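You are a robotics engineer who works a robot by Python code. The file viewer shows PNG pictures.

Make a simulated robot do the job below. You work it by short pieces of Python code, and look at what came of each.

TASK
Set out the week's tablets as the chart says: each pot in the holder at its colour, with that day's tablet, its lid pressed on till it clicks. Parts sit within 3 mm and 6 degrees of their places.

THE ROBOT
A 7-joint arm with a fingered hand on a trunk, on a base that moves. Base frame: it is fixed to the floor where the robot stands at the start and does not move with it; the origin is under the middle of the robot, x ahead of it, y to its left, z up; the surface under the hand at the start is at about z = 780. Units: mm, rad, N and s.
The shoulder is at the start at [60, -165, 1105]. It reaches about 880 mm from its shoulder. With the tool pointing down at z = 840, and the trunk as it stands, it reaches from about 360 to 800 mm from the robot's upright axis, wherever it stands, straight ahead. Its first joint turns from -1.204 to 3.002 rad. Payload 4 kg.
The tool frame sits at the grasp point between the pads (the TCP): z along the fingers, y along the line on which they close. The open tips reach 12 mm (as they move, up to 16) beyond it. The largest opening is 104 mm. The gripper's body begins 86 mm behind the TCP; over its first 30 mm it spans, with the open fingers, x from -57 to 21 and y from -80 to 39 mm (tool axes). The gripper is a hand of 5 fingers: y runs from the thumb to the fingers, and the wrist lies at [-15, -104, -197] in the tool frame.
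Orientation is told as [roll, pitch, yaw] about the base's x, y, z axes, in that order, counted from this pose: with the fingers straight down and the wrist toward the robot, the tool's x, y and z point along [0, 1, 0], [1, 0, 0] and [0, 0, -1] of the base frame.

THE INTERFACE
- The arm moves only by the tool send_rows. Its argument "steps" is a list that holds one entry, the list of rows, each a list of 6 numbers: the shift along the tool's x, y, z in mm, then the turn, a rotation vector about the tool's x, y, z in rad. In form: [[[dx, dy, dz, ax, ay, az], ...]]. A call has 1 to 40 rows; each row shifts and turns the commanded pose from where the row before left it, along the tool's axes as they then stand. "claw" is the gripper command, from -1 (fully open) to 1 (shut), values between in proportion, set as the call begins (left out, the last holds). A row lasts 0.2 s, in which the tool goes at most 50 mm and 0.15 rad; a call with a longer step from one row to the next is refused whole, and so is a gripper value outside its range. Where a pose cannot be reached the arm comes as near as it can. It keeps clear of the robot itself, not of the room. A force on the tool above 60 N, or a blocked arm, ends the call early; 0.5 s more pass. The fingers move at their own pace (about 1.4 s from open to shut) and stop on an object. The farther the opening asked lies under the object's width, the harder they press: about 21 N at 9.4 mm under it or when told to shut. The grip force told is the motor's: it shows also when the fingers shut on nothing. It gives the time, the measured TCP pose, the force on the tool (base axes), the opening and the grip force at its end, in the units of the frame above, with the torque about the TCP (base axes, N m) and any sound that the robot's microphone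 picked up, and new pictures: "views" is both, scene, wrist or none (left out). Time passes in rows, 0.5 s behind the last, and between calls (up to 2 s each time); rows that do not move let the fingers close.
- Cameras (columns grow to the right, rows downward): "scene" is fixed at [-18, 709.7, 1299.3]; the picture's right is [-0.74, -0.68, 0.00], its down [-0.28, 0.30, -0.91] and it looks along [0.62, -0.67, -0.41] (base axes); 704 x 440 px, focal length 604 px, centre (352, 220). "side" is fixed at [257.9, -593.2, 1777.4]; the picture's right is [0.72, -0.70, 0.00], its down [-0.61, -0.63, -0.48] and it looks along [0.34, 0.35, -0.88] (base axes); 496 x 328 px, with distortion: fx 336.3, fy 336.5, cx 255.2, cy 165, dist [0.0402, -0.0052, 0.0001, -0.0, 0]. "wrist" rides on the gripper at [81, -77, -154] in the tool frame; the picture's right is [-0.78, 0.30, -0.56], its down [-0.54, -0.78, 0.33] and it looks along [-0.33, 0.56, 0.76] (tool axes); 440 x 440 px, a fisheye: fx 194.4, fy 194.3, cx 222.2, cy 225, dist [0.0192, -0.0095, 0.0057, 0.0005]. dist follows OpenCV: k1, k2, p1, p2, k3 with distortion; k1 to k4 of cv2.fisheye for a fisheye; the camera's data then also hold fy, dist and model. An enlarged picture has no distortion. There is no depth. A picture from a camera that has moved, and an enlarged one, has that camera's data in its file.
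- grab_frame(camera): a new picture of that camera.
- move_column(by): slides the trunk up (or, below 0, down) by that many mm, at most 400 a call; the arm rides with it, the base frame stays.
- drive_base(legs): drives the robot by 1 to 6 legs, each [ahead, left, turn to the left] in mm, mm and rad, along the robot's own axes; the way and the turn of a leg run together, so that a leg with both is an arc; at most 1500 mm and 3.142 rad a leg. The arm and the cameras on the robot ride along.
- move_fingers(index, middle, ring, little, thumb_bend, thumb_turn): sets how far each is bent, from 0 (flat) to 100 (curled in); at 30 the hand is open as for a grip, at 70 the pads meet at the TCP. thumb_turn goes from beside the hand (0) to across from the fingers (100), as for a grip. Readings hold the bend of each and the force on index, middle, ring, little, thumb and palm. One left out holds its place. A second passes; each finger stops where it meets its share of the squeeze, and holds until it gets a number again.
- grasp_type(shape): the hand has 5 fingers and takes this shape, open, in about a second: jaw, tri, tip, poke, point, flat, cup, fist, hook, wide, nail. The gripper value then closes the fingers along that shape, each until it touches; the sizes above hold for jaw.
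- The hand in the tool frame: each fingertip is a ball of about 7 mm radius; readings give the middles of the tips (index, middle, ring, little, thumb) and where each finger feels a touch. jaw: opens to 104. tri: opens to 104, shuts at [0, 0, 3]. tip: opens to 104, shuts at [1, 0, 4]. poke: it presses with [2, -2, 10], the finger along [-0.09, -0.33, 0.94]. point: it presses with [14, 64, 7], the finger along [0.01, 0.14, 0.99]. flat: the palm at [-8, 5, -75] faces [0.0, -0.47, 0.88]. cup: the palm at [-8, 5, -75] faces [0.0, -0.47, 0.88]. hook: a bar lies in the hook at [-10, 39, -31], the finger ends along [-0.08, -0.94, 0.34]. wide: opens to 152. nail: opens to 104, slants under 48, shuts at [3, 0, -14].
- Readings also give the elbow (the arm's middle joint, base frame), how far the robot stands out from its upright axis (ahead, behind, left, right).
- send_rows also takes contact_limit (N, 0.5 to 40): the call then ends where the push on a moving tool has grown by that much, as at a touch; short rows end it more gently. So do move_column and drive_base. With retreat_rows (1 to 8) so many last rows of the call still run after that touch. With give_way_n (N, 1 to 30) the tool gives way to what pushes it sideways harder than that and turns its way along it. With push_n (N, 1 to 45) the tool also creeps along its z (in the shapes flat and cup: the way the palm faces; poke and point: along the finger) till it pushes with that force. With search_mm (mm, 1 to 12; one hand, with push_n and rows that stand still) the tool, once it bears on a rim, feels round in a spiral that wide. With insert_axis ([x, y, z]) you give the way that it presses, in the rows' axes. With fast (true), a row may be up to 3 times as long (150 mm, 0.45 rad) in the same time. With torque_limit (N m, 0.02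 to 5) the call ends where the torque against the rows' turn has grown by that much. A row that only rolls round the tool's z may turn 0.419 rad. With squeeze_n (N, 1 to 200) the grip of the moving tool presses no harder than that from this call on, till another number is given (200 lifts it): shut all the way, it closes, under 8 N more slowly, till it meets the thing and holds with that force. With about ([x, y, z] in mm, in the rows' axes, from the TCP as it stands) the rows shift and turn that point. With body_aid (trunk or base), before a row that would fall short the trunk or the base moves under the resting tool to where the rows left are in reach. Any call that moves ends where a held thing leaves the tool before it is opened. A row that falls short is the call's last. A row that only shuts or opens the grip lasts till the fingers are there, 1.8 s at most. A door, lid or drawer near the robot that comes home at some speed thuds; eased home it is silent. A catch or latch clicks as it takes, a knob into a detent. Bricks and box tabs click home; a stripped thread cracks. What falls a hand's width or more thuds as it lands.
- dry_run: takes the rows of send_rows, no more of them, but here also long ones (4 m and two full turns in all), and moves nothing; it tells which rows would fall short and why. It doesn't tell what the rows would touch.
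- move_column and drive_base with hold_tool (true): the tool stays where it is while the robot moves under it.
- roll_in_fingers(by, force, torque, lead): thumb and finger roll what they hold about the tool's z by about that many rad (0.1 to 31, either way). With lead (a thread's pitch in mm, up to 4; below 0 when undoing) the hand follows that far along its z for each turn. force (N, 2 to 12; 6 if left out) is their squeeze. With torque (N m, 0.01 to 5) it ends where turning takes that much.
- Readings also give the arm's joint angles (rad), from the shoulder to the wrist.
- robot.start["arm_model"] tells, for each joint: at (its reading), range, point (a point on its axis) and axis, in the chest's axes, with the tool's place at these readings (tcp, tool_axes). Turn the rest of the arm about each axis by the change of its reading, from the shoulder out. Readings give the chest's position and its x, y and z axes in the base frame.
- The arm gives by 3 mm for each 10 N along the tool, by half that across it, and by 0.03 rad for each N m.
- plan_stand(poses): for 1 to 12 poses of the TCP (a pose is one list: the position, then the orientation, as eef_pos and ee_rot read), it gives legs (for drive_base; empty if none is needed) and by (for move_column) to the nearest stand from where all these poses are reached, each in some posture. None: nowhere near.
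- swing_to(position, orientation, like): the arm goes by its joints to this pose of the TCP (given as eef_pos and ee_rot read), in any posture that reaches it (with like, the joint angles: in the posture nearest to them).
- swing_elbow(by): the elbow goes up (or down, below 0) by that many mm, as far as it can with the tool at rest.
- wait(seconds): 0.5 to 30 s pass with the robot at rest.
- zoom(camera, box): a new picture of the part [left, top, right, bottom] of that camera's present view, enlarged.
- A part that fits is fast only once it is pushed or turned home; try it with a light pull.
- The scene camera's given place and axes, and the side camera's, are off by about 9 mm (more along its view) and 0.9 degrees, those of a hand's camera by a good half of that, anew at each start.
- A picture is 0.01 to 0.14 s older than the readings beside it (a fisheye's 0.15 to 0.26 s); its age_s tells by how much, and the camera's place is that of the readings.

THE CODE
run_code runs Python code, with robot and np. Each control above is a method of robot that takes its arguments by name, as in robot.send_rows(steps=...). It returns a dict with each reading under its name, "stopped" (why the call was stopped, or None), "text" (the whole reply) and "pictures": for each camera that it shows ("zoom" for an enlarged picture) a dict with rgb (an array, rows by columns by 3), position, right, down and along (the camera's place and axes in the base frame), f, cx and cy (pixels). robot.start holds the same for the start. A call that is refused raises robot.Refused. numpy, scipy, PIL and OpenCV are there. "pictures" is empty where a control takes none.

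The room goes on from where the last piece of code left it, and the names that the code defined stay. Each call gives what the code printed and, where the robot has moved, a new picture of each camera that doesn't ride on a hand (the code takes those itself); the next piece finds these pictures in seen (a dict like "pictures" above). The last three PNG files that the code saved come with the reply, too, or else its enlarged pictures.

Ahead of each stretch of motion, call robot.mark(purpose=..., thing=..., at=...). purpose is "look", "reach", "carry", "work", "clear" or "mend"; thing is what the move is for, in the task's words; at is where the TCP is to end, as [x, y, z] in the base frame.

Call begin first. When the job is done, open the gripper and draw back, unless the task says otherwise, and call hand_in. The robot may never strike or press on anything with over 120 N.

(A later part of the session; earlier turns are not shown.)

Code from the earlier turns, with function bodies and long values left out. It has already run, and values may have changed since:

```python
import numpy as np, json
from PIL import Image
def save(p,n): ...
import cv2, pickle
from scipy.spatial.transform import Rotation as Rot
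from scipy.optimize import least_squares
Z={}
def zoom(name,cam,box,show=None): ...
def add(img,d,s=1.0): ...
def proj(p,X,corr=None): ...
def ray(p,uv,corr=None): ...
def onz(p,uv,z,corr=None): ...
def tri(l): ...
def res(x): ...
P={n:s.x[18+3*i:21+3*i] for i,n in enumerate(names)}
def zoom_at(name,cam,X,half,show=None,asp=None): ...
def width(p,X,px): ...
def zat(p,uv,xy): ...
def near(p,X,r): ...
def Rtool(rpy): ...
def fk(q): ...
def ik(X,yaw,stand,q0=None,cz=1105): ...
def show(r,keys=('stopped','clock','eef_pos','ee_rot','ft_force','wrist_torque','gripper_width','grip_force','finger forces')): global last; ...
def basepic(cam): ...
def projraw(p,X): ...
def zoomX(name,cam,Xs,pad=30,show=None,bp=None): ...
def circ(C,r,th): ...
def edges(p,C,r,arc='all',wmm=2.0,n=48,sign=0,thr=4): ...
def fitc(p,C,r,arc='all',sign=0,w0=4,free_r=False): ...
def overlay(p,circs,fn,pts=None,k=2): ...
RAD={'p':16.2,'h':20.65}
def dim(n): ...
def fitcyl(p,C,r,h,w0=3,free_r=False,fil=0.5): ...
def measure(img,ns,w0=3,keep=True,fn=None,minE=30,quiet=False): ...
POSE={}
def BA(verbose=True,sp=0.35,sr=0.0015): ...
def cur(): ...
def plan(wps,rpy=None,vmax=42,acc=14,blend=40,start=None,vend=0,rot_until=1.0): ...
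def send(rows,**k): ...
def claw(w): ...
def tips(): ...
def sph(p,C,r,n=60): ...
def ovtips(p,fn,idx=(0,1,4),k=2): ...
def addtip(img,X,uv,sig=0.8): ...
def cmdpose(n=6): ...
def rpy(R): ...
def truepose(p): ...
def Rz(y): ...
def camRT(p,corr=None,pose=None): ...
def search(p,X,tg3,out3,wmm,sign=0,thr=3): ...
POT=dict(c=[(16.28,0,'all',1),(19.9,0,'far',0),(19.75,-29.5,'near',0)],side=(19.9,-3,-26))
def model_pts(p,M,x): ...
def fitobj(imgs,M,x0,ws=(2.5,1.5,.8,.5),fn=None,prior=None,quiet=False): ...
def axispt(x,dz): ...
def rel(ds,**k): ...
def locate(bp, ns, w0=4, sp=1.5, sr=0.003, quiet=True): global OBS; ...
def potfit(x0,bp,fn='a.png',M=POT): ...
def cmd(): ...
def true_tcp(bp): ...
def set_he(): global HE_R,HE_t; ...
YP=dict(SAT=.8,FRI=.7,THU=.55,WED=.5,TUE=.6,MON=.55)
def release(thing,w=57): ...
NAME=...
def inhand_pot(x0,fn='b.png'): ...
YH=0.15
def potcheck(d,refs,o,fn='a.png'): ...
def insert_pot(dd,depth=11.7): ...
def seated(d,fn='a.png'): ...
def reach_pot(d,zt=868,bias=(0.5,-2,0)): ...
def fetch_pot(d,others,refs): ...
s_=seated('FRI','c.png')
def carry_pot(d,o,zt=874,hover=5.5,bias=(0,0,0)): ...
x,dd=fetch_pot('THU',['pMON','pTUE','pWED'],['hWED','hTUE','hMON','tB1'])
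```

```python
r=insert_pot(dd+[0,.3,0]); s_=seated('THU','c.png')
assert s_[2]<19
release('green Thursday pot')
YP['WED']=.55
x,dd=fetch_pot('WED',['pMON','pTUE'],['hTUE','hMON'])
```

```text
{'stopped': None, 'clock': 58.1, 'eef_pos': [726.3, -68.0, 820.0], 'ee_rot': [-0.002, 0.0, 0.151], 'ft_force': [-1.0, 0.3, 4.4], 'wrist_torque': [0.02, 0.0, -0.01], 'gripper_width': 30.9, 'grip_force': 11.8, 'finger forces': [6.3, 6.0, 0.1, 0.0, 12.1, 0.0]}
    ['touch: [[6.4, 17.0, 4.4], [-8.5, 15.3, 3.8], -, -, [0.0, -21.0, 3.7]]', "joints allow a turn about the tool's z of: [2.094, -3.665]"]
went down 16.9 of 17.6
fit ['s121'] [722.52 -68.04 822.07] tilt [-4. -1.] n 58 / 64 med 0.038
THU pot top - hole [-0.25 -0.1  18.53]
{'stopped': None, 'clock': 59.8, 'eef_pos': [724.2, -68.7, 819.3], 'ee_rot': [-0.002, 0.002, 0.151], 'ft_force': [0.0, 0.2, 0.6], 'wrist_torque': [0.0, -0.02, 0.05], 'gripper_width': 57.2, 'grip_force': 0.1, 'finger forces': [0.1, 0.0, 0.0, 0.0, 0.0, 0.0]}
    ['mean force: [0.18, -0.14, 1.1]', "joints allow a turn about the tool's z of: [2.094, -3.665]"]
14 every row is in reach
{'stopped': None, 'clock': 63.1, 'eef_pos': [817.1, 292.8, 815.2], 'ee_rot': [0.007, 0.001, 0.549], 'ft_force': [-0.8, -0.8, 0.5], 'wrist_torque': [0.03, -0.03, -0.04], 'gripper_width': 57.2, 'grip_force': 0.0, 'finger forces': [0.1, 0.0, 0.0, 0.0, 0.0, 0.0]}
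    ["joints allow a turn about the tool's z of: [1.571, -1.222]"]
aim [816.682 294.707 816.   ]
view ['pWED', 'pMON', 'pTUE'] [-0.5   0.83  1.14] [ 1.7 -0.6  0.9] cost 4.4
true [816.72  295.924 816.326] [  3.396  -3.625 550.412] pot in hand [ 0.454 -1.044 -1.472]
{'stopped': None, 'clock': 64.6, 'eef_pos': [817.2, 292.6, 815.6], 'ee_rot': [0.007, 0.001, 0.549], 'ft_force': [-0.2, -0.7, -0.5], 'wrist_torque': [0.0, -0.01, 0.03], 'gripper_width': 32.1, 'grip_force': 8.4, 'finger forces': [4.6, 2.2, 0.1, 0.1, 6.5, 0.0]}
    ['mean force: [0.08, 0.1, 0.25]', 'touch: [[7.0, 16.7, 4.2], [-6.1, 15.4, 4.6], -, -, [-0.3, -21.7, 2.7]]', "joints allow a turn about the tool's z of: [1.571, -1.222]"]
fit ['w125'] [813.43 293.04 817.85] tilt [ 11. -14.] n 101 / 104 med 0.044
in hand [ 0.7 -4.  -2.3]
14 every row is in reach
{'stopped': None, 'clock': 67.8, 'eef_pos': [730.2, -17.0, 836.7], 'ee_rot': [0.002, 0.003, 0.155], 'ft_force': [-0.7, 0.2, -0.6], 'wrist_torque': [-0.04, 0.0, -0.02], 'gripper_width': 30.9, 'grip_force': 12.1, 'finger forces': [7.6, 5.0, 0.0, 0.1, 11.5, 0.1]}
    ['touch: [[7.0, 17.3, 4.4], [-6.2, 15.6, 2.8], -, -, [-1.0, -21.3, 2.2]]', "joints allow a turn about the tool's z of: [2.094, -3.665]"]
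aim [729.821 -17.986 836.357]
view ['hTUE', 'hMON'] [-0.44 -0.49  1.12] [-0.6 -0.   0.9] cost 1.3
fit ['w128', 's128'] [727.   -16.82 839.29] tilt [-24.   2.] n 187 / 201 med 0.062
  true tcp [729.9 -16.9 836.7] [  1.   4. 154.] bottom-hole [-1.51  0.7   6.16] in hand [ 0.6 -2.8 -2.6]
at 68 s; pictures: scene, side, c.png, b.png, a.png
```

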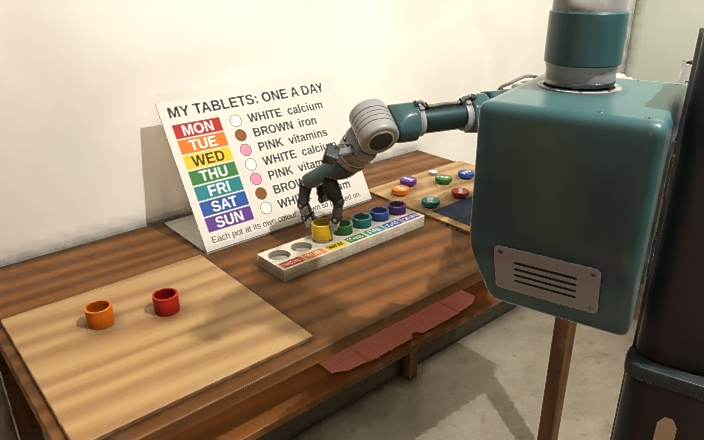

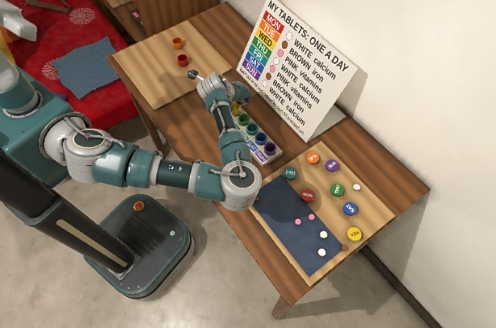

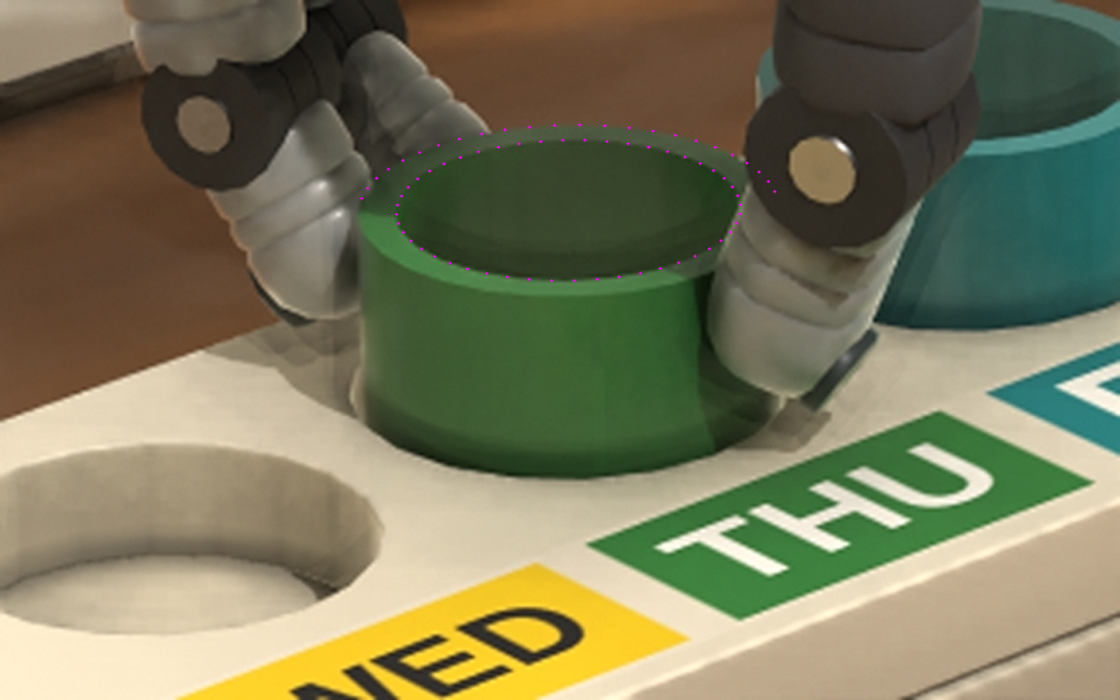

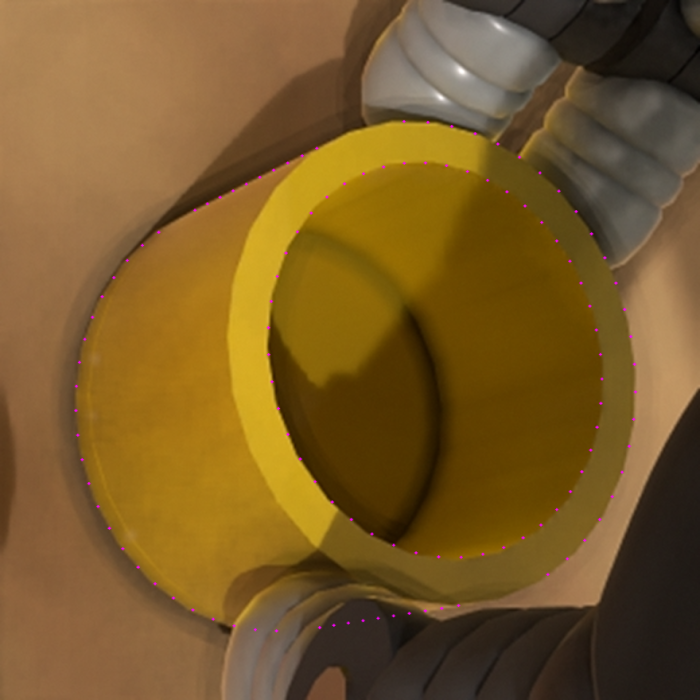

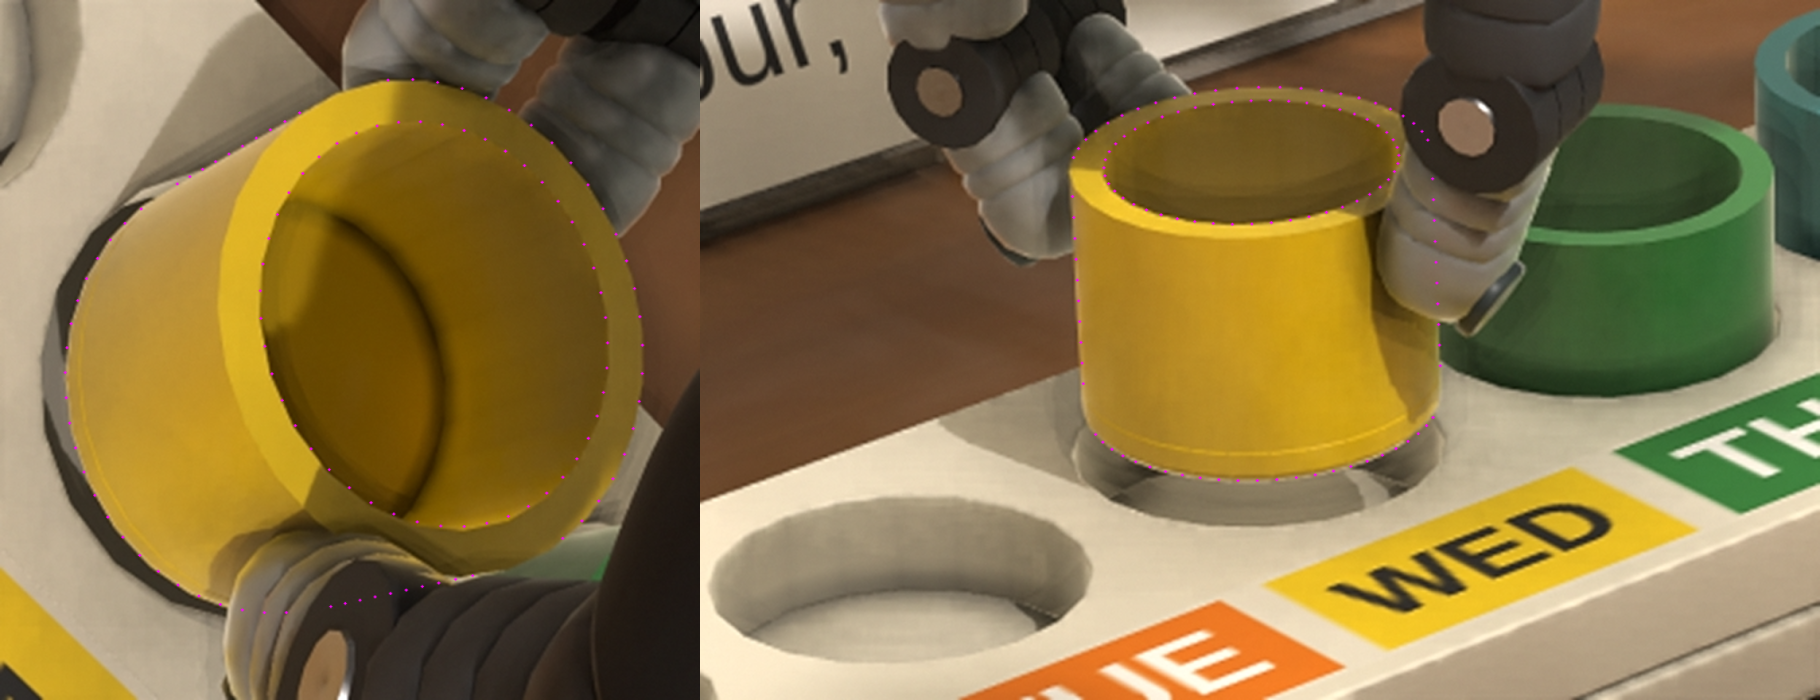

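```python
r=insert_pot(dd+[0,.4,0]); s_=seated('WED','c.png')
assert s_[2]<19
release('yellow Wednesday pot')
YP['TUE']=.65
x,dd=fetch_pot('TUE',['pMON'],['hMON','pMON'])
```

```text
{'stopped': None, 'clock': 69.7, 'eef_pos': [732.2, -17.3, 818.8], 'ee_rot': [0.002, 0.003, 0.155], 'ft_force': [-0.5, -0.3, 3.1], 'wrist_torque': [0.0, 0.0, -0.05], 'gripper_width': 31.0, 'grip_force': 11.7, 'finger forces': [7.6, 4.1, 0.0, 0.0, 12.4, 0.1]}
    ['touch: [[6.8, 17.3, 4.5], [-6.3, 15.5, 3.3], -, -, [0.1, -20.5, 3.6]]', "joints allow a turn about the tool's z of: [2.094, -3.665]"]
went down 17.9 of 17.9
fit ['s130'] [728.84 -17.75 821.89] tilt [-3. -0.] n 56 / 62 med 0.04
WED pot top - hole [ 0.37  0.47 18.36]
{'stopped': None, 'clock': 71.4, 'eef_pos': [732.9, -18.9, 816.7], 'ee_rot': [0.002, 0.003, 0.155], 'ft_force': [0.0, -0.1, 0.5], 'wrist_torque': [-0.03, 0.01, -0.01], 'gripper_width': 56.7, 'grip_force': 0.1, 'finger forces': [0.0, 0.0, 0.1, 0.1, 0.0, 0.0]}
    ['mean force: [0.03, 0.1, 1.1]', "joints allow a turn about the tool's z of: [2.094, -3.665]"]
16 every row is in reach
{'stopped': None, 'clock': 75.7, 'eef_pos': [795.6, 394.6, 814.6], 'ee_rot': [0.002, -0.001, 0.653], 'ft_force': [0.4, 0.4, 0.5], 'wrist_torque': [-0.01, 0.01, -0.03], 'gripper_width': 56.7, 'grip_force': 0.1, 'finger forces': [0.0, 0.0, 0.1, 0.1, 0.0, 0.0]}
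    ["joints allow a turn about the tool's z of: [0.873, -0.873]"]
aim [795.733 393.892 816.   ]
view ['pTUE', 'pMON'] [0.78 1.04 1.42] [-0.6 -0.4  1.2] cost 3.3
true [795.995 396.315 815.844] [  2.888  -2.423 650.832] pot in hand [-0.369 -1.858 -1.976]
{'stopped': None, 'clock': 77.2, 'eef_pos': [795.8, 394.5, 814.5], 'ee_rot': [0.001, -0.001, 0.653], 'ft_force': [-0.2, 0.5, 0.2], 'wrist_torque': [-0.03, -0.01, -0.01], 'gripper_width': 33.2, 'grip_force': 8.5, 'finger forces': [4.1, 3.9, 0.0, 0.1, 7.7, 0.0]}
    ['mean force: [0.05, -0.03, 0.02]', 'touch: [[7.5, 17.5, 3.6], [-8.1, 17.6, 4.4], -, -, [-1.2, -20.6, 2.6]]', "joints allow a turn about the tool's z of: [0.873, -0.873]"]
fit ['w133'] [792.99 392.53 817.05] tilt [ 8. -8.] n 103 / 106 med 0.055
in hand [-0.5 -3.4 -2.8]
15 every row is in reach
{'stopped': None, 'clock': 80.4, 'eef_pos': [733.3, 31.7, 835.2], 'ee_rot': [0.002, 0.005, 0.154], 'ft_force': [0.1, -0.6, -1.1], 'wrist_torque': [0.02, 0.0, 0.0], 'gripper_width': 31.1, 'grip_force': 11.6, 'finger forces': [5.2, 5.4, 0.0, 0.0, 10.7, 0.0]}
    ['touch: [[7.4, 17.2, 5.1], [-8.6, 16.5, 4.3], -, -, [-0.6, -20.3, 3.8]]', "joints allow a turn about the tool's z of: [1.92, -3.84]"]
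aim [734.778  32.907 835.853]
view ['hMON'] [-0.62 -0.32  2.78] [-0.4 -0.3 -0.2] cost 1.9
fit ['w136', 's136'] [734.45  31.24 837.83] tilt [-25.  -3.] n 134 / 156 med 0.078
  true tcp [735.5  33.8 836.8] [ -0.   6. 152.] bottom-hole [ 0.39 -1.02  4.69] in hand [-2.4 -1.4 -1. ]
at 80 s; pictures: scene, side, c.png, b.png, a.png
```

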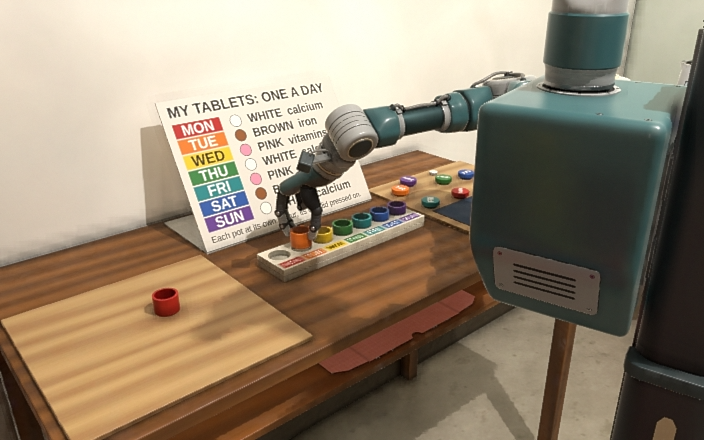

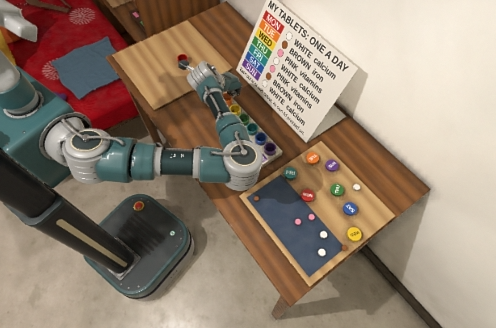

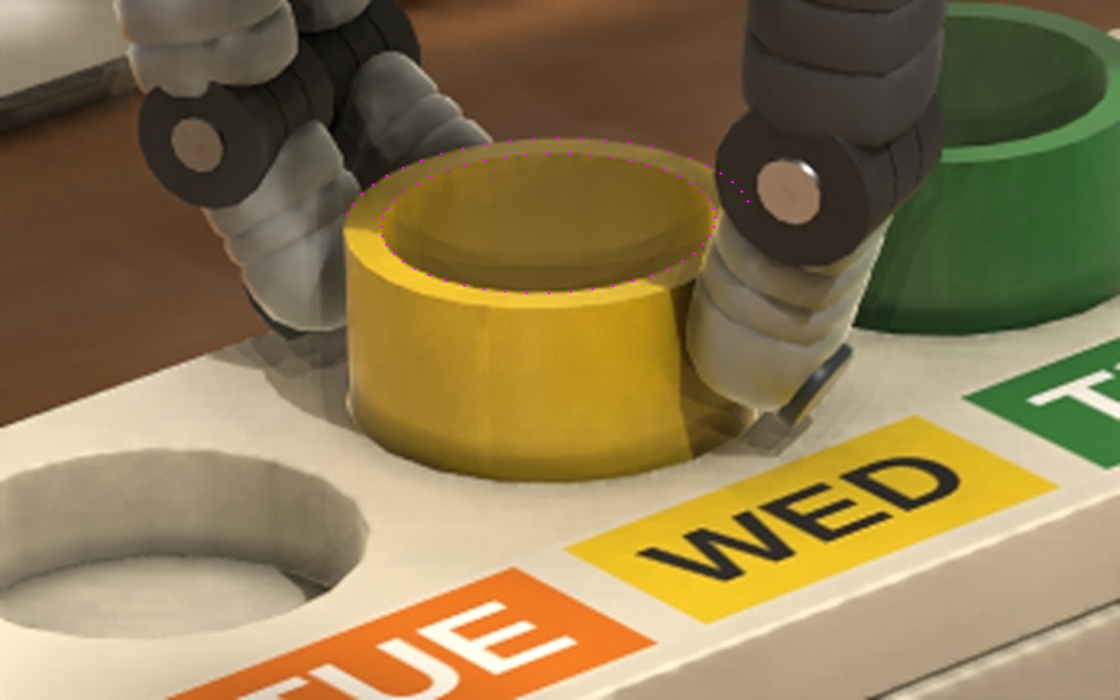

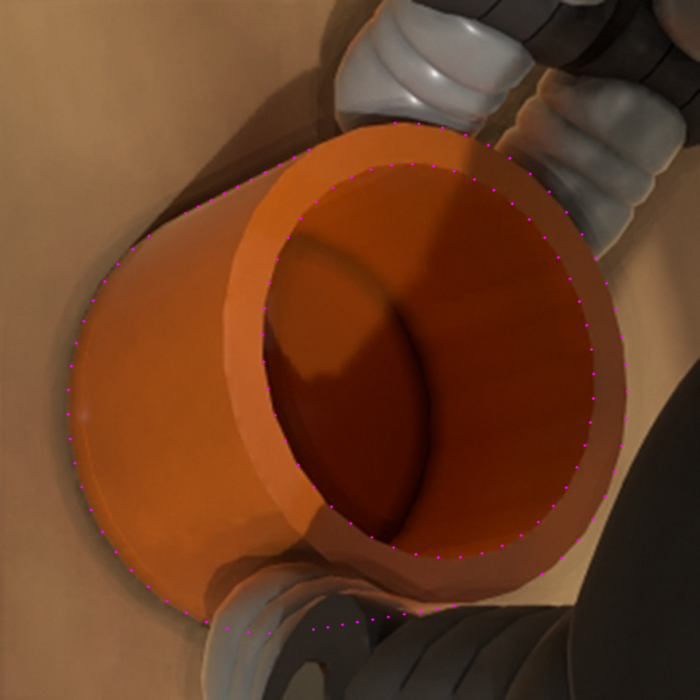

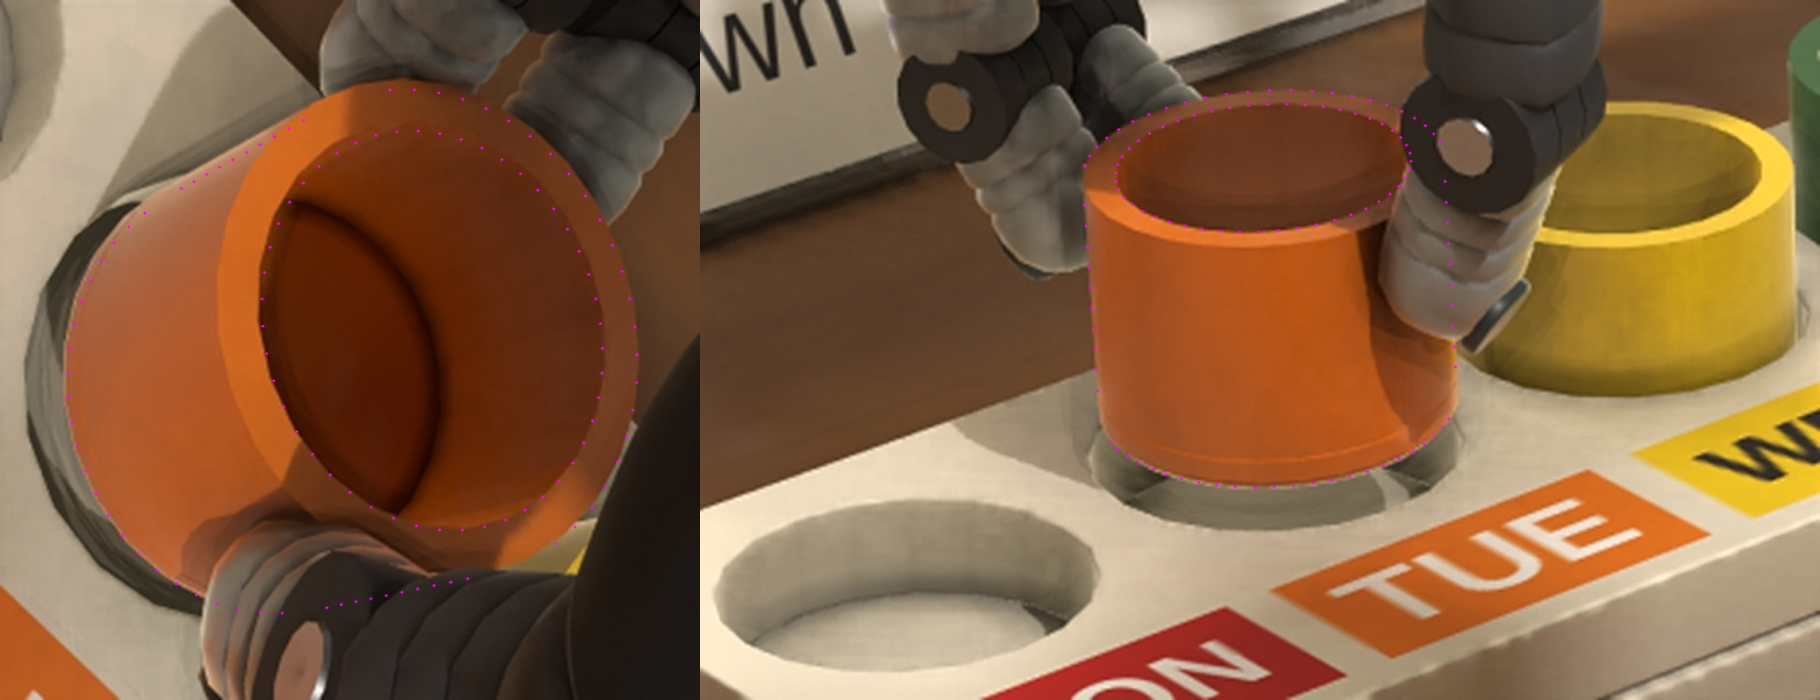

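```python
def joint(wimgs,others,M,x0,statics,ws=(1.5,1.0,.7,.5),fn='a.png',prior=(3,3,3,.05,.05),sp=1.5,sr=.003):
    # statics: (image, centre, radius, angle range relative to the camera direction or None, sign)
    key=Z[wimgs[0]]['pose']; e=POSE.get(key,np.zeros(6)).copy(); x=np.array(x0,float); xp=x.copy(); prior=np.array(prior)
    imgs=list(wimgs)+list(others)
    for w in ws:
        POSE[key]=e; D=[];S=[]
        for im in imgs:
            p=Z[im]; Rm,G=model_pts(p,M,x)
            for L,tg,o,sign in G:
                E=search(p,L@Rm.T+x[:3],tg@Rm.T,o@Rm.T,w,sign)
                if len(E): D.append((im,L[E[:,0].astype(int)],E))
        for im,C,r,ar,sign in statics:
            p=Z[im]; R,t=camRT(p); a0=np.arctan2(t[1]-C[1],t[0]-C[0])
            th=np.linspace(0,2*np.pi,48,endpoint=False) if ar is None else a0+np.linspace(*ar,30)
            o=np.stack([np.cos(th),np.sin(th),0*th],1); X=C+r*o
            E=search(p,X,np.stack([-o[:,1],o[:,0],0*th],1),o,w,sign)
            if len(E): S.append((im,X[E[:,0].astype(int)],E))
        def f(y):
            POSE[key]=y[5:]; Rm=Rot.from_rotvec([y[3],y[4],0]).as_matrix()
            return np.concatenate([((proj(Z[im],L@Rm.T+y[:3])-E[:,1:3])*E[:,3:5]).sum(1)/E[:,5] for im,L,E in D]+[((proj(Z[im],X)-E[:,1:3])*E[:,3:5]).sum(1)/E[:,5] for im,X,E in S]+[(y[:5]-xp)/prior*.15,y[5:]/np.array([sp]*3+[sr]*3)*.15])
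        s=least_squares(f,np.r_[x,e],loss='cauchy',f_scale=max(.12,w*.2),x_scale=[1,1,1,.03,.03,1,1,1,.003,.003,.003]); x=s.x[:5];e=s.x[5:]
    POSE[key]=e; good=abs(s.fun[:-11])<.25; ns=sum(len(E) for _,_,E in S)
    print('joint',x[:3].round(2),'tilt',(x[3:]*1e3).round(),'n',good.sum(),'/',len(good),'static',good[len(good)-ns:].sum(),'/',ns,'med',np.median(abs(s.fun)).round(3),'view',e[:3].round(1),(e[3:]*1e3).round(1))
    if fn:
        ims=[]
        for im in imgs:
            p=Z[im]; Rm,G=model_pts(p,M,x); a=overlay(p,[(C,r) for i,C,r,_,_ in statics if i==im],None,np.concatenate([proj(p,g[0]@Rm.T+x[:3]) for g in G]),2)
            ims.append(cv2.resize(a,(int(a.shape[1]*700/a.shape[0]),700),interpolation=cv2.INTER_AREA))
        Image.fromarray(np.concatenate(ims,1)).save(fn)
    return x
def potcheck2(d,o,refs=(),fn='a.png'):
    bp=basepic('wrist'); key=tuple(np.round(bp['position'],1)); POSE[key]=np.zeros(6); tt,Rt=true_tcp(bp); x0=np.r_[tt+Rt@o,0,0]
    k=len(Z); w='w%d'%k; s='s%d'%k; zoomX(w,'wrist',[x0[:3],P['h'+d]],28,bp=bp); zoomX(s,'scene',[x0[:3],x0[:3]-[0,0,35]],38)
    # pot as the scene camera sees it, then the wrist view moved with it
    best=None
    for dx,dy in[(0,0),(2.5,0),(-2.5,0),(0,2.5),(0,-2.5)]:
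        C,r_,E,e=fitc(Z[w],x0[:3]+[dx,dy,0],16.28,sign=1,w0=2.5)
        if best is None or len(E)-20*e>best[0]: best=(len(E)-20*e,C)
    xw=fitobj([w],POT,np.r_[best[1],0,0],ws=(1,.7,.5),prior=[3,3,1,.03,.03],quiet=True)
    xs=fitobj([s],POT,xw,ws=(3,2,1,.6),prior=[.3,.3,.3,.01,.01],quiet=True)
    POSE[key]=np.r_[xs[:3]-xw[:3],0,0,0]
    st=[(w,P['h'+d],RAD['h'],(-1.3,1.2),1)]
    for n in refs:
        im='w%d%s'%(k,n); zoomX(im,'wrist',[P[n]],30,bp=bp); st.append((im,P[n],RAD['h'],None,1))
    x=joint([w],[s],POT,xs,st,ws=(1.8,1.2,.8,.5),fn=fn); tt,Rt=true_tcp(bp)
    dd=axispt(x,-29.6)-P['h'+d]; print('  true tcp',tt.round(1),(rpy(Rt)*1e3).round(),'bottom-hole',dd.round(2),'in hand',(Rt.T@(x[:3]-tt)).round(1)); return x,dd
x,dd=potcheck2('TUE',np.array([-.5,-2.4,-2.8]),['hMON'],'b.png')
x2,dd2=potcheck2('TUE',np.array([-.5,-2.4,-2.8]),[],'a.png')
```

```text
joint [734.25  31.36 837.94] tilt [-23.  -5.] n 222 / 252 static 60 / 72 med 0.079 view [-2.5 -5.3  1.7] [ 21.5 -10.9   7.9]
  true tcp [735.7  32.8 835.3] [ 20.  -8. 160.] bottom-hole [ 0.24 -0.83  4.8 ] in hand [-1.2 -1.7 -2.7]
joint [734.09  31.51 838.03] tilt [-23.  -4.] n 199 / 213 static 22 / 25 med 0.052 view [ 0.  -1.4  0.8] [-0.   0.6 -0.2]
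  true tcp [736.1  32.7 834.7] [  0.   7. 152.] bottom-hole [ 0.07 -0.7   4.89] in hand [-0.9 -2.1 -3.3]
at 80 s; pictures: b.png, a.png
```

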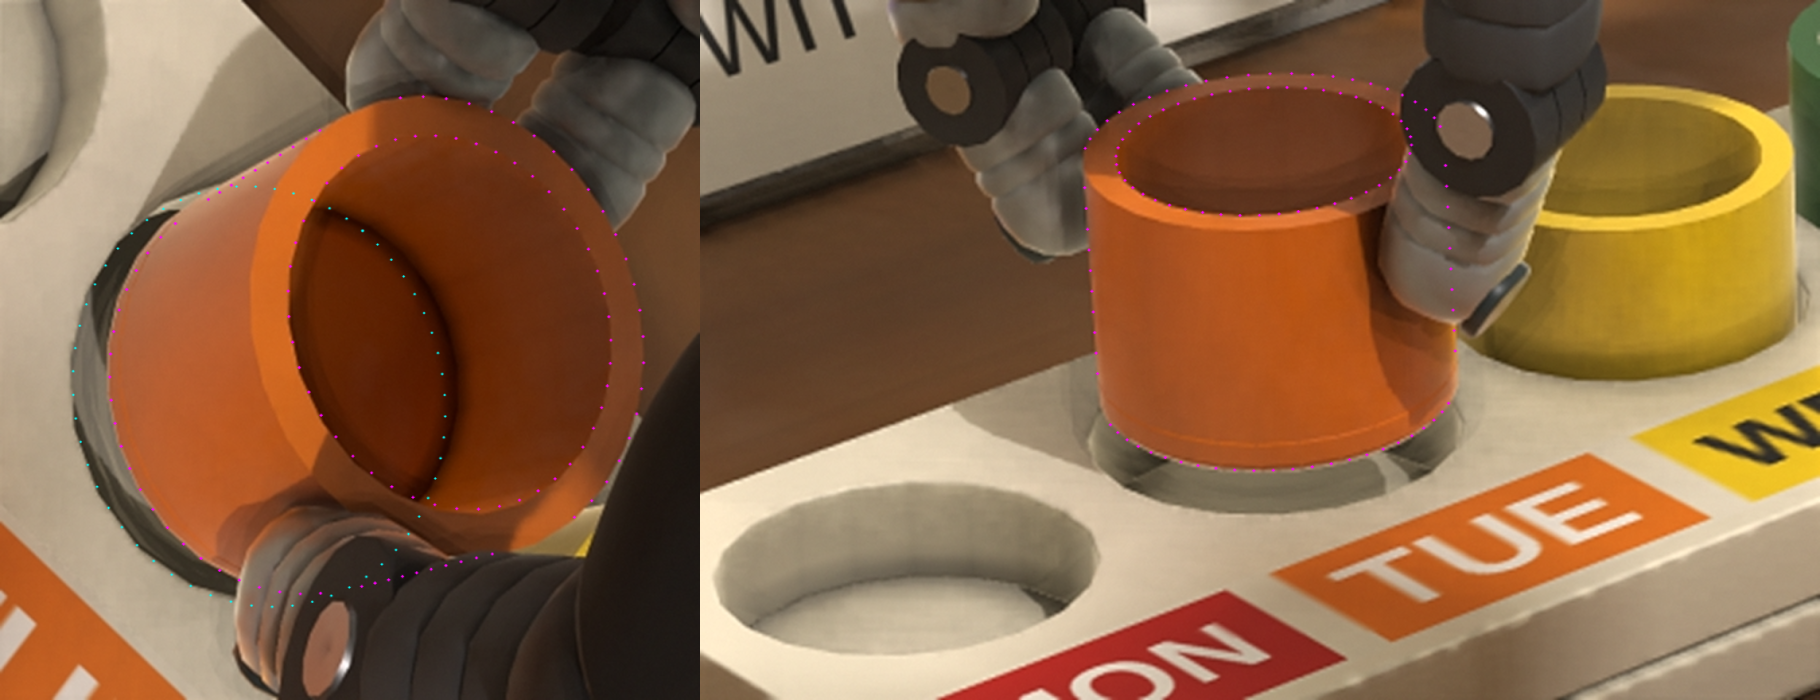

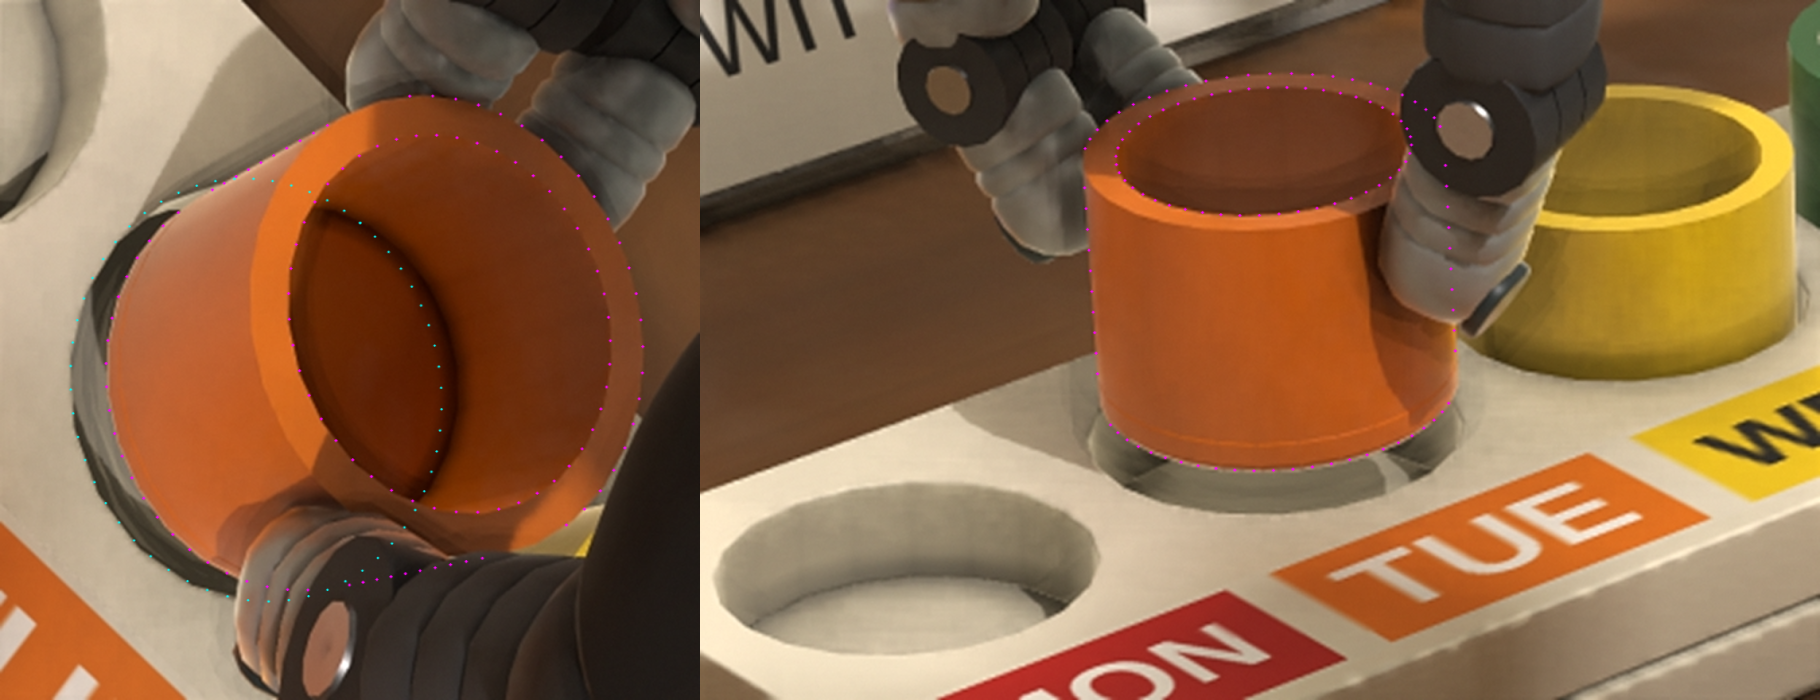

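```python
r=insert_pot(dd2+[0,.3,0]); s_=seated('TUE','c.png')
assert s_[2]<19
release('orange Tuesday pot')
d='MON'; YP['MON']=.5; ZG=816.4
reach_pot(d)
bp=basepic('wrist'); e=locate(bp,['p'+d]); tt,Rt=true_tcp(bp); oo=Rt.T@(P['p'+d]-tt); print('true',tt,rpy(Rt)*1e3,'pot in hand',oo)
assert abs(oo[0])<4.5 and abs(oo[1]+1)<5 and -4.5<oo[2]<1
r=send([[0]*6],claw=1,squeeze_n=12)
assert 28<r['gripper_width']<38
o=inhand_pot(P['p'+d])+[0,1,0]
carry_pot(d,o,bias=(-1.0,.3,0),hover=6)
x,dd=potcheck2(d,o)
```

```text
{'stopped': None, 'clock': 82.3, 'eef_pos': [735.2, 33.1, 818.9], 'ee_rot': [0.002, 0.003, 0.152], 'ft_force': [-0.4, 0.5, 2.9], 'wrist_torque': [-0.01, -0.02, 0.0], 'gripper_width': 30.9, 'grip_force': 12.2, 'finger forces': [6.3, 4.8, 0.0, 0.0, 10.9, 0.0]}
    ['touch: [[5.9, 17.7, 4.0], [-8.5, 16.6, 4.3], -, -, [-0.4, -20.2, 2.9]]', "joints allow a turn about the tool's z of: [1.92, -3.84]"]
went down 16.3 of 16.6
fit ['s143'] [734.18  31.83 821.43] tilt [-3. -0.] n 54 / 54 med 0.028
TUE pot top - hole [ 0.03  0.31 17.88]
{'stopped': None, 'clock': 84.5, 'eef_pos': [734.1, 33.6, 817.6], 'ee_rot': [0.002, 0.005, 0.154], 'ft_force': [-0.2, 0.0, 0.1], 'wrist_torque': [0.01, 0.01, 0.01], 'gripper_width': 56.8, 'grip_force': 0.0, 'finger forces': [0.1, 0.0, 0.0, 0.0, 0.0, 0.1]}
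    ['mean force: [-0.14, -0.14, 0.4]', "joints allow a turn about the tool's z of: [1.92, -3.84]"]
12 every row is in reach
{'stopped': None, 'clock': 87.4, 'eef_pos': [753.2, 306.1, 815.7], 'ee_rot': [-0.003, -0.001, 0.495], 'ft_force': [-0.3, -0.7, 0.0], 'wrist_torque': [0.04, -0.02, 0.01], 'gripper_width': 56.5, 'grip_force': 0.0, 'finger forces': [0.0, 0.0, 0.0, 0.1, 0.1, 0.1]}
    ["joints allow a turn about the tool's z of: [1.745, -1.92]"]
aim [751.915 306.362 816.4  ]
view ['pMON'] [ 0.32  0.92 -0.42] [ 0.6 -0.   0.4] cost 0.3
true [753.602 308.26  814.739] [ -1.351  -2.282 495.701] pot in hand [ 0.622 -2.866 -3.086]
{'stopped': None, 'clock': 88.9, 'eef_pos': [753.4, 306.7, 816.6], 'ee_rot': [-0.003, -0.003, 0.495], 'ft_force': [-1.2, -0.4, 0.4], 'wrist_torque': [0.01, 0.0, -0.02], 'gripper_width': 31.1, 'grip_force': 8.5, 'finger forces': [3.1, 1.4, 0.0, 0.1, 4.5, 0.0]}
    ['mean force: [0.18, 0.09, 0.22]', 'touch: [[7.6, 16.7, 4.0], [-6.3, 16.2, 3.0], -, -, [0.9, -19.6, 2.4]]', "joints allow a turn about the tool's z of: [1.745, -1.92]"]
fit ['w145'] [749.73 305.36 817.  ] tilt [ 3. -8.] n 102 / 107 med 0.048
in hand [ 0.7 -3.  -1.4]
12 every row is in reach
{'stopped': None, 'clock': 91.6, 'eef_pos': [740.4, 80.7, 835.9], 'ee_rot': [0.002, 0.004, 0.152], 'ft_force': [-0.1, -0.4, -0.1], 'wrist_torque': [-0.01, 0.0, -0.01], 'gripper_width': 29.4, 'grip_force': 12.0, 'finger forces': [6.9, 4.7, 0.0, 0.0, 11.7, 0.1]}
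    ['touch: [[8.8, 16.7, 4.5], [-5.7, 15.5, 4.5], -, -, [0.5, -19.3, 3.4]]', "joints allow a turn about the tool's z of: [2.094, -3.84]"]
aim [740.887  81.138 837.708]
joint [739.08  83.48 839.36] tilt [-2.  2.] n 191 / 216 static 22 / 25 med 0.061 view [ 0.7  1.7 -0.7] [-0.2  2.1  0.3]
  true tcp [741.6  82.5 837.1] [ -1.   5. 153.] bottom-hole [-0.79  2.19  6.22] in hand [ 1.4 -2.4 -2.3]
at 92 s; pictures: scene, side, c.png, b.png, a.png
```

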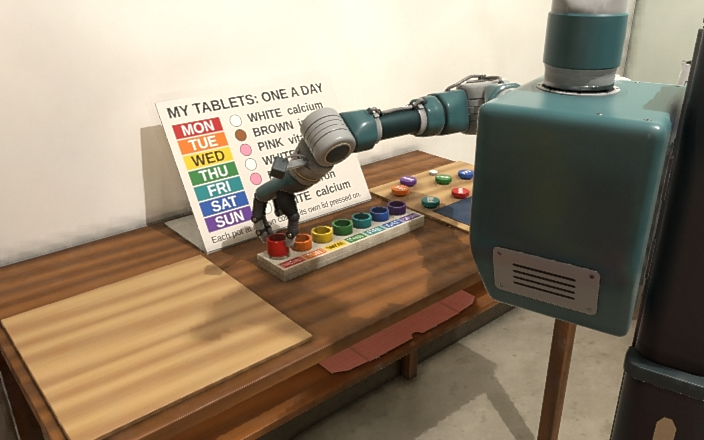

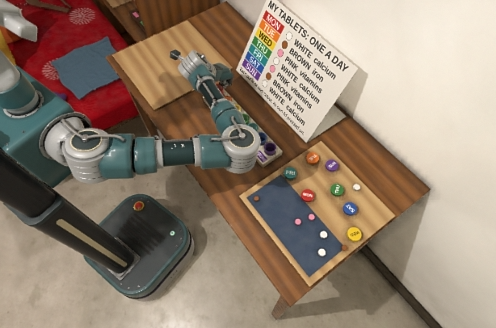

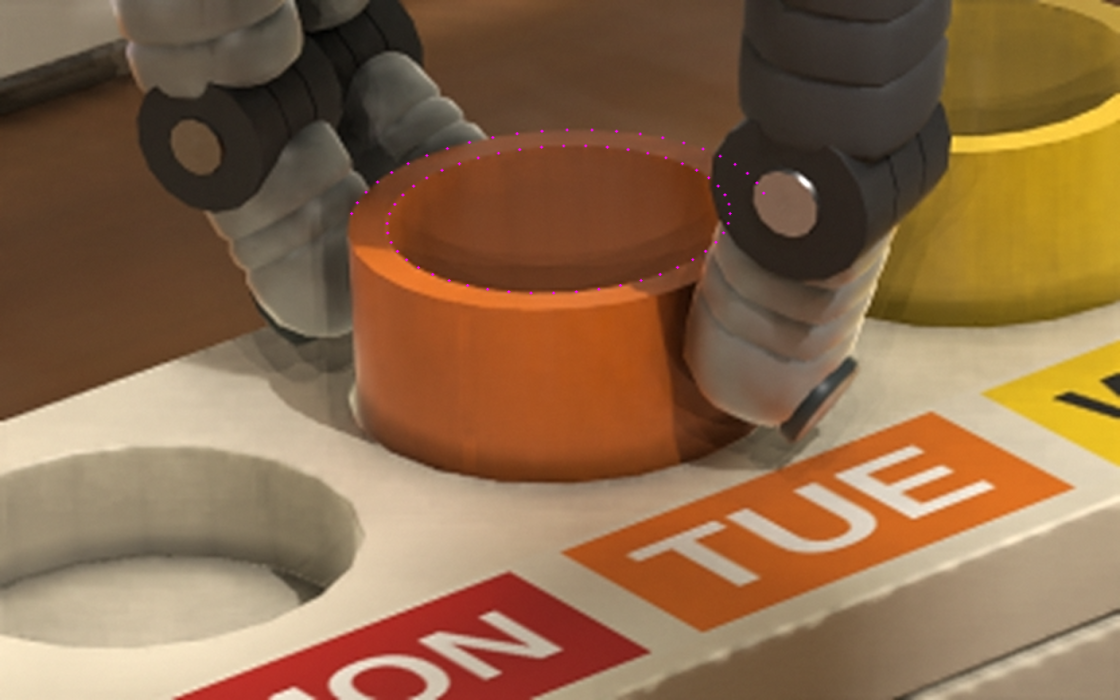

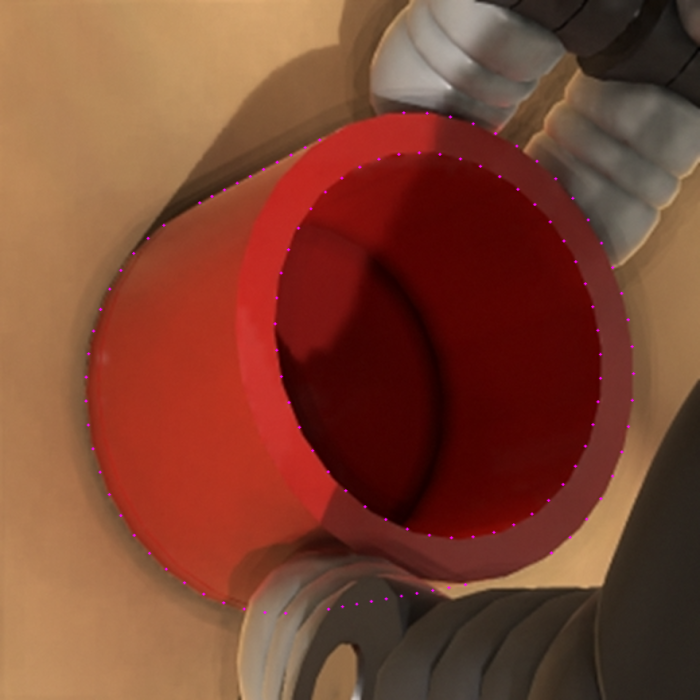

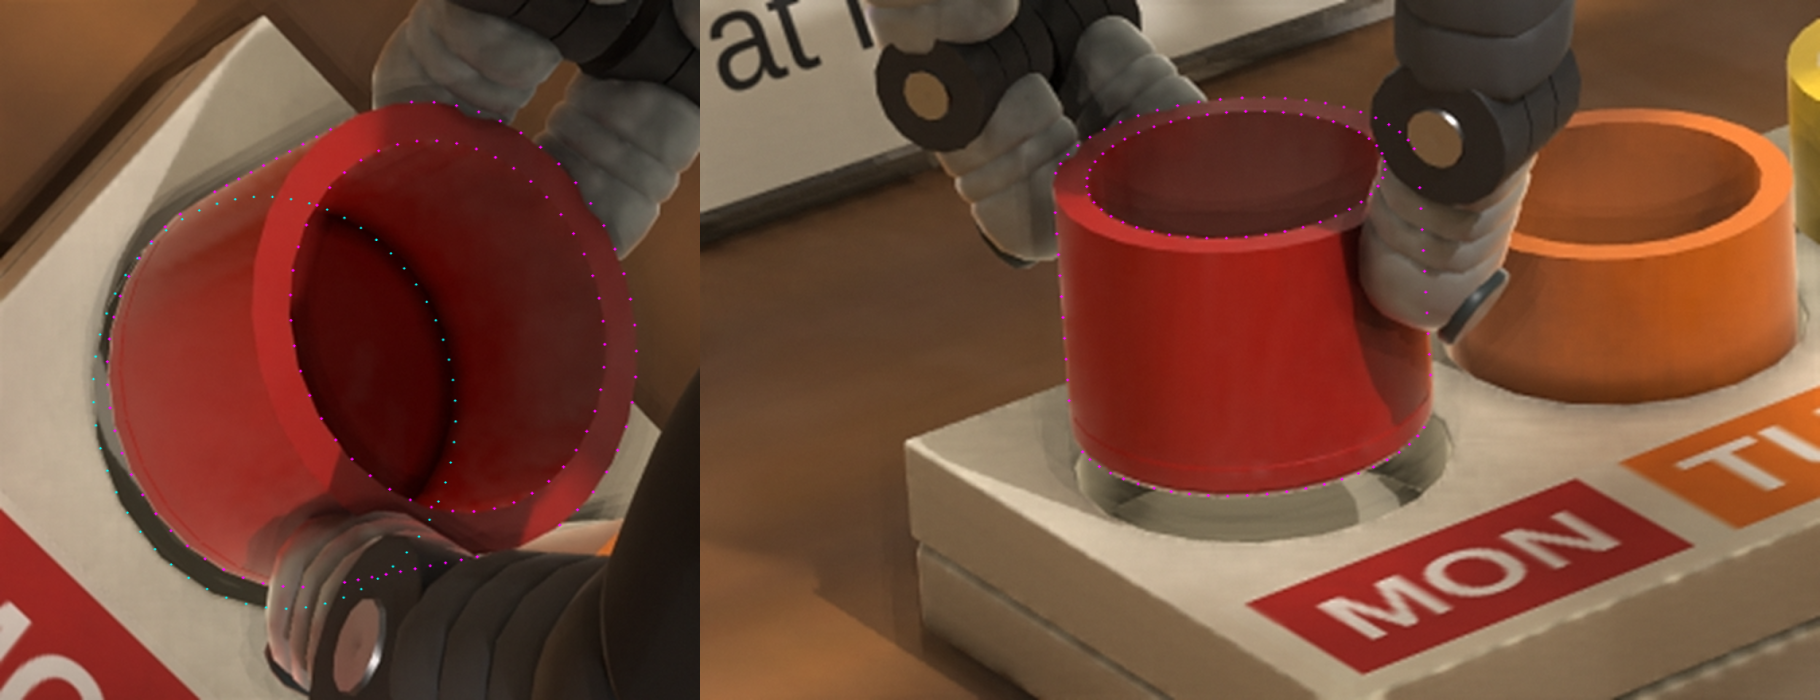

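```python
r=insert_pot(dd+[0,.2,0]); s_=seated('MON','c.png')
assert s_[2]<19
release('red Monday pot')
st=cmd(); p0=st[0]; tgt=np.r_[P['tW2'][:2],852]
rows=plan([[p0[0],p0[1],866],[tgt[0],tgt[1],866],tgt],-0.45,blend=[30,60],start=st,rot_until=.9,acc=11)
dr=robot.dry_run(steps=[rows])['text']; print(len(rows),dr.split('\n')[0]); assert dr.startswith('every row is in reach')
robot.mark(purpose='reach',thing='white tablet for Monday',at=list(map(float,P['tW2'])))
send(rows)
r=show(robot.grasp_type(shape='nail')); print(r['text'])
bp=basepic('wrist'); Image.fromarray(bp['rgb']).resize((880,880),Image.LANCZOS).save('a.png')
zoomX('sc6','scene',[P['hMON'],P['hSUN']],40,show='b.png');
```

```text
{'stopped': "stopped in row 8: the force on the tool changed by as much as was asked; the commanded pose now lies on the row's line, as far along as the tool got", 'clock': 94.1, 'eef_pos': [741.9, 79.3, 819.2], 'ee_rot': [0.002, 0.004, 0.152], 'ft_force': [0.1, -0.5, 1.0], 'wrist_torque': [0.0, 0.04, 0.02], 'gripper_width': 28.9, 'grip_force': 12.5, 'finger forces': [7.0, 4.9, 0.0, 0.0, 12.3, 0.1]}
    ['touch: [[8.9, 16.9, 3.6], [-5.6, 15.5, 2.6], -, -, [1.3, -20.1, 3.1]]', "joints allow a turn about the tool's z of: [1.92, -3.665]"]
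went down 16.7 of 17.9
fit ['s148'] [740.02  82.16 821.99] tilt [-2. -2.] n 51 / 54 med 0.034
MON pot top - hole [ 0.2   0.94 18.45]
{'stopped': None, 'clock': 95.7, 'eef_pos': [740.5, 79.8, 819.8], 'ee_rot': [0.002, 0.004, 0.152], 'ft_force': [0.3, 0.3, -0.4], 'wrist_torque': [0.02, 0.01, -0.02], 'gripper_width': 57.8, 'grip_force': 0.1, 'finger forces': [0.0, 0.0, 0.0, 0.0, 0.0, 0.1]}
    ['mean force: [0.12, -0.14, 0.66]', "joints allow a turn about the tool's z of: [1.92, -3.665]"]
19 every row is in reach
{'stopped': None, 'clock': 100.0, 'eef_pos': [614.7, -529.9, 851.8], 'ee_rot': [-0.001, -0.001, -0.447], 'ft_force': [0.2, 1.0, -0.7], 'wrist_torque': [0.0, 0.02, 0.03], 'gripper_width': 58.1, 'grip_force': 0.1, 'finger forces': [0.0, 0.1, 0.0, 0.0, 0.0, 0.1]}
    ["joints allow a turn about the tool's z of: [2.793, -1.571]"]
{'stopped': None, 'clock': 100.9, 'eef_pos': [614.9, -530.2, 852.0], 'ee_rot': [0.0, -0.002, -0.451], 'ft_force': [0.3, 0.4, -0.2], 'wrist_torque': [0.02, -0.01, 0.0], 'gripper_width': 92.6, 'grip_force': 0.0, 'finger forces': [0.1, 0.1, 0.0, 0.1, 0.0, 0.0]}
clock: 100.9
eef_pos: [614.9, -530.2, 852.0]
ee_rot: [0.0, -0.002, -0.451]
ft_force: [0.3, 0.4, -0.2]
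wrist_torque: [0.02, -0.01, 0.0]
gripper_width: 92.6
grip_force: 0.0
shape: nail
bend: [31.0, 90.0, 95.0, 96.0, 34.0, 97.0]
finger forces: [0.1, 0.1, 0.0, 0.1, 0.0, 0.0]
fingertips: [[1.2, 58.1, 1.5], [-9.2, -4.0, -42.5], [-24.6, -6.6, -54.9], [-36.1, -7.3, -61.5], [-0.3, -58.9, 2.1]]
joint angles: [1.311, 1.916, -1.583, 1.527, 1.48, -0.686, 0.304]
elbow: [220.0, -394.1, 1132.1]
trunk travel left (down, up): [-598.0, 312.0]
robot x, y, heading: [175.6, 94.7, 0.153]
stands out: [399.0, 240.0, 240.0, 748.0]
chest position: [178.6, 89.2, 1106.6]
chest axes: [[0.9889, 0.1489, -0.0004], [-0.1489, 0.9888, 0.0047], [0.0011, -0.0046, 1.0]]
at 102 s; pictures: scene, side, c.png, a.png, b.png
```

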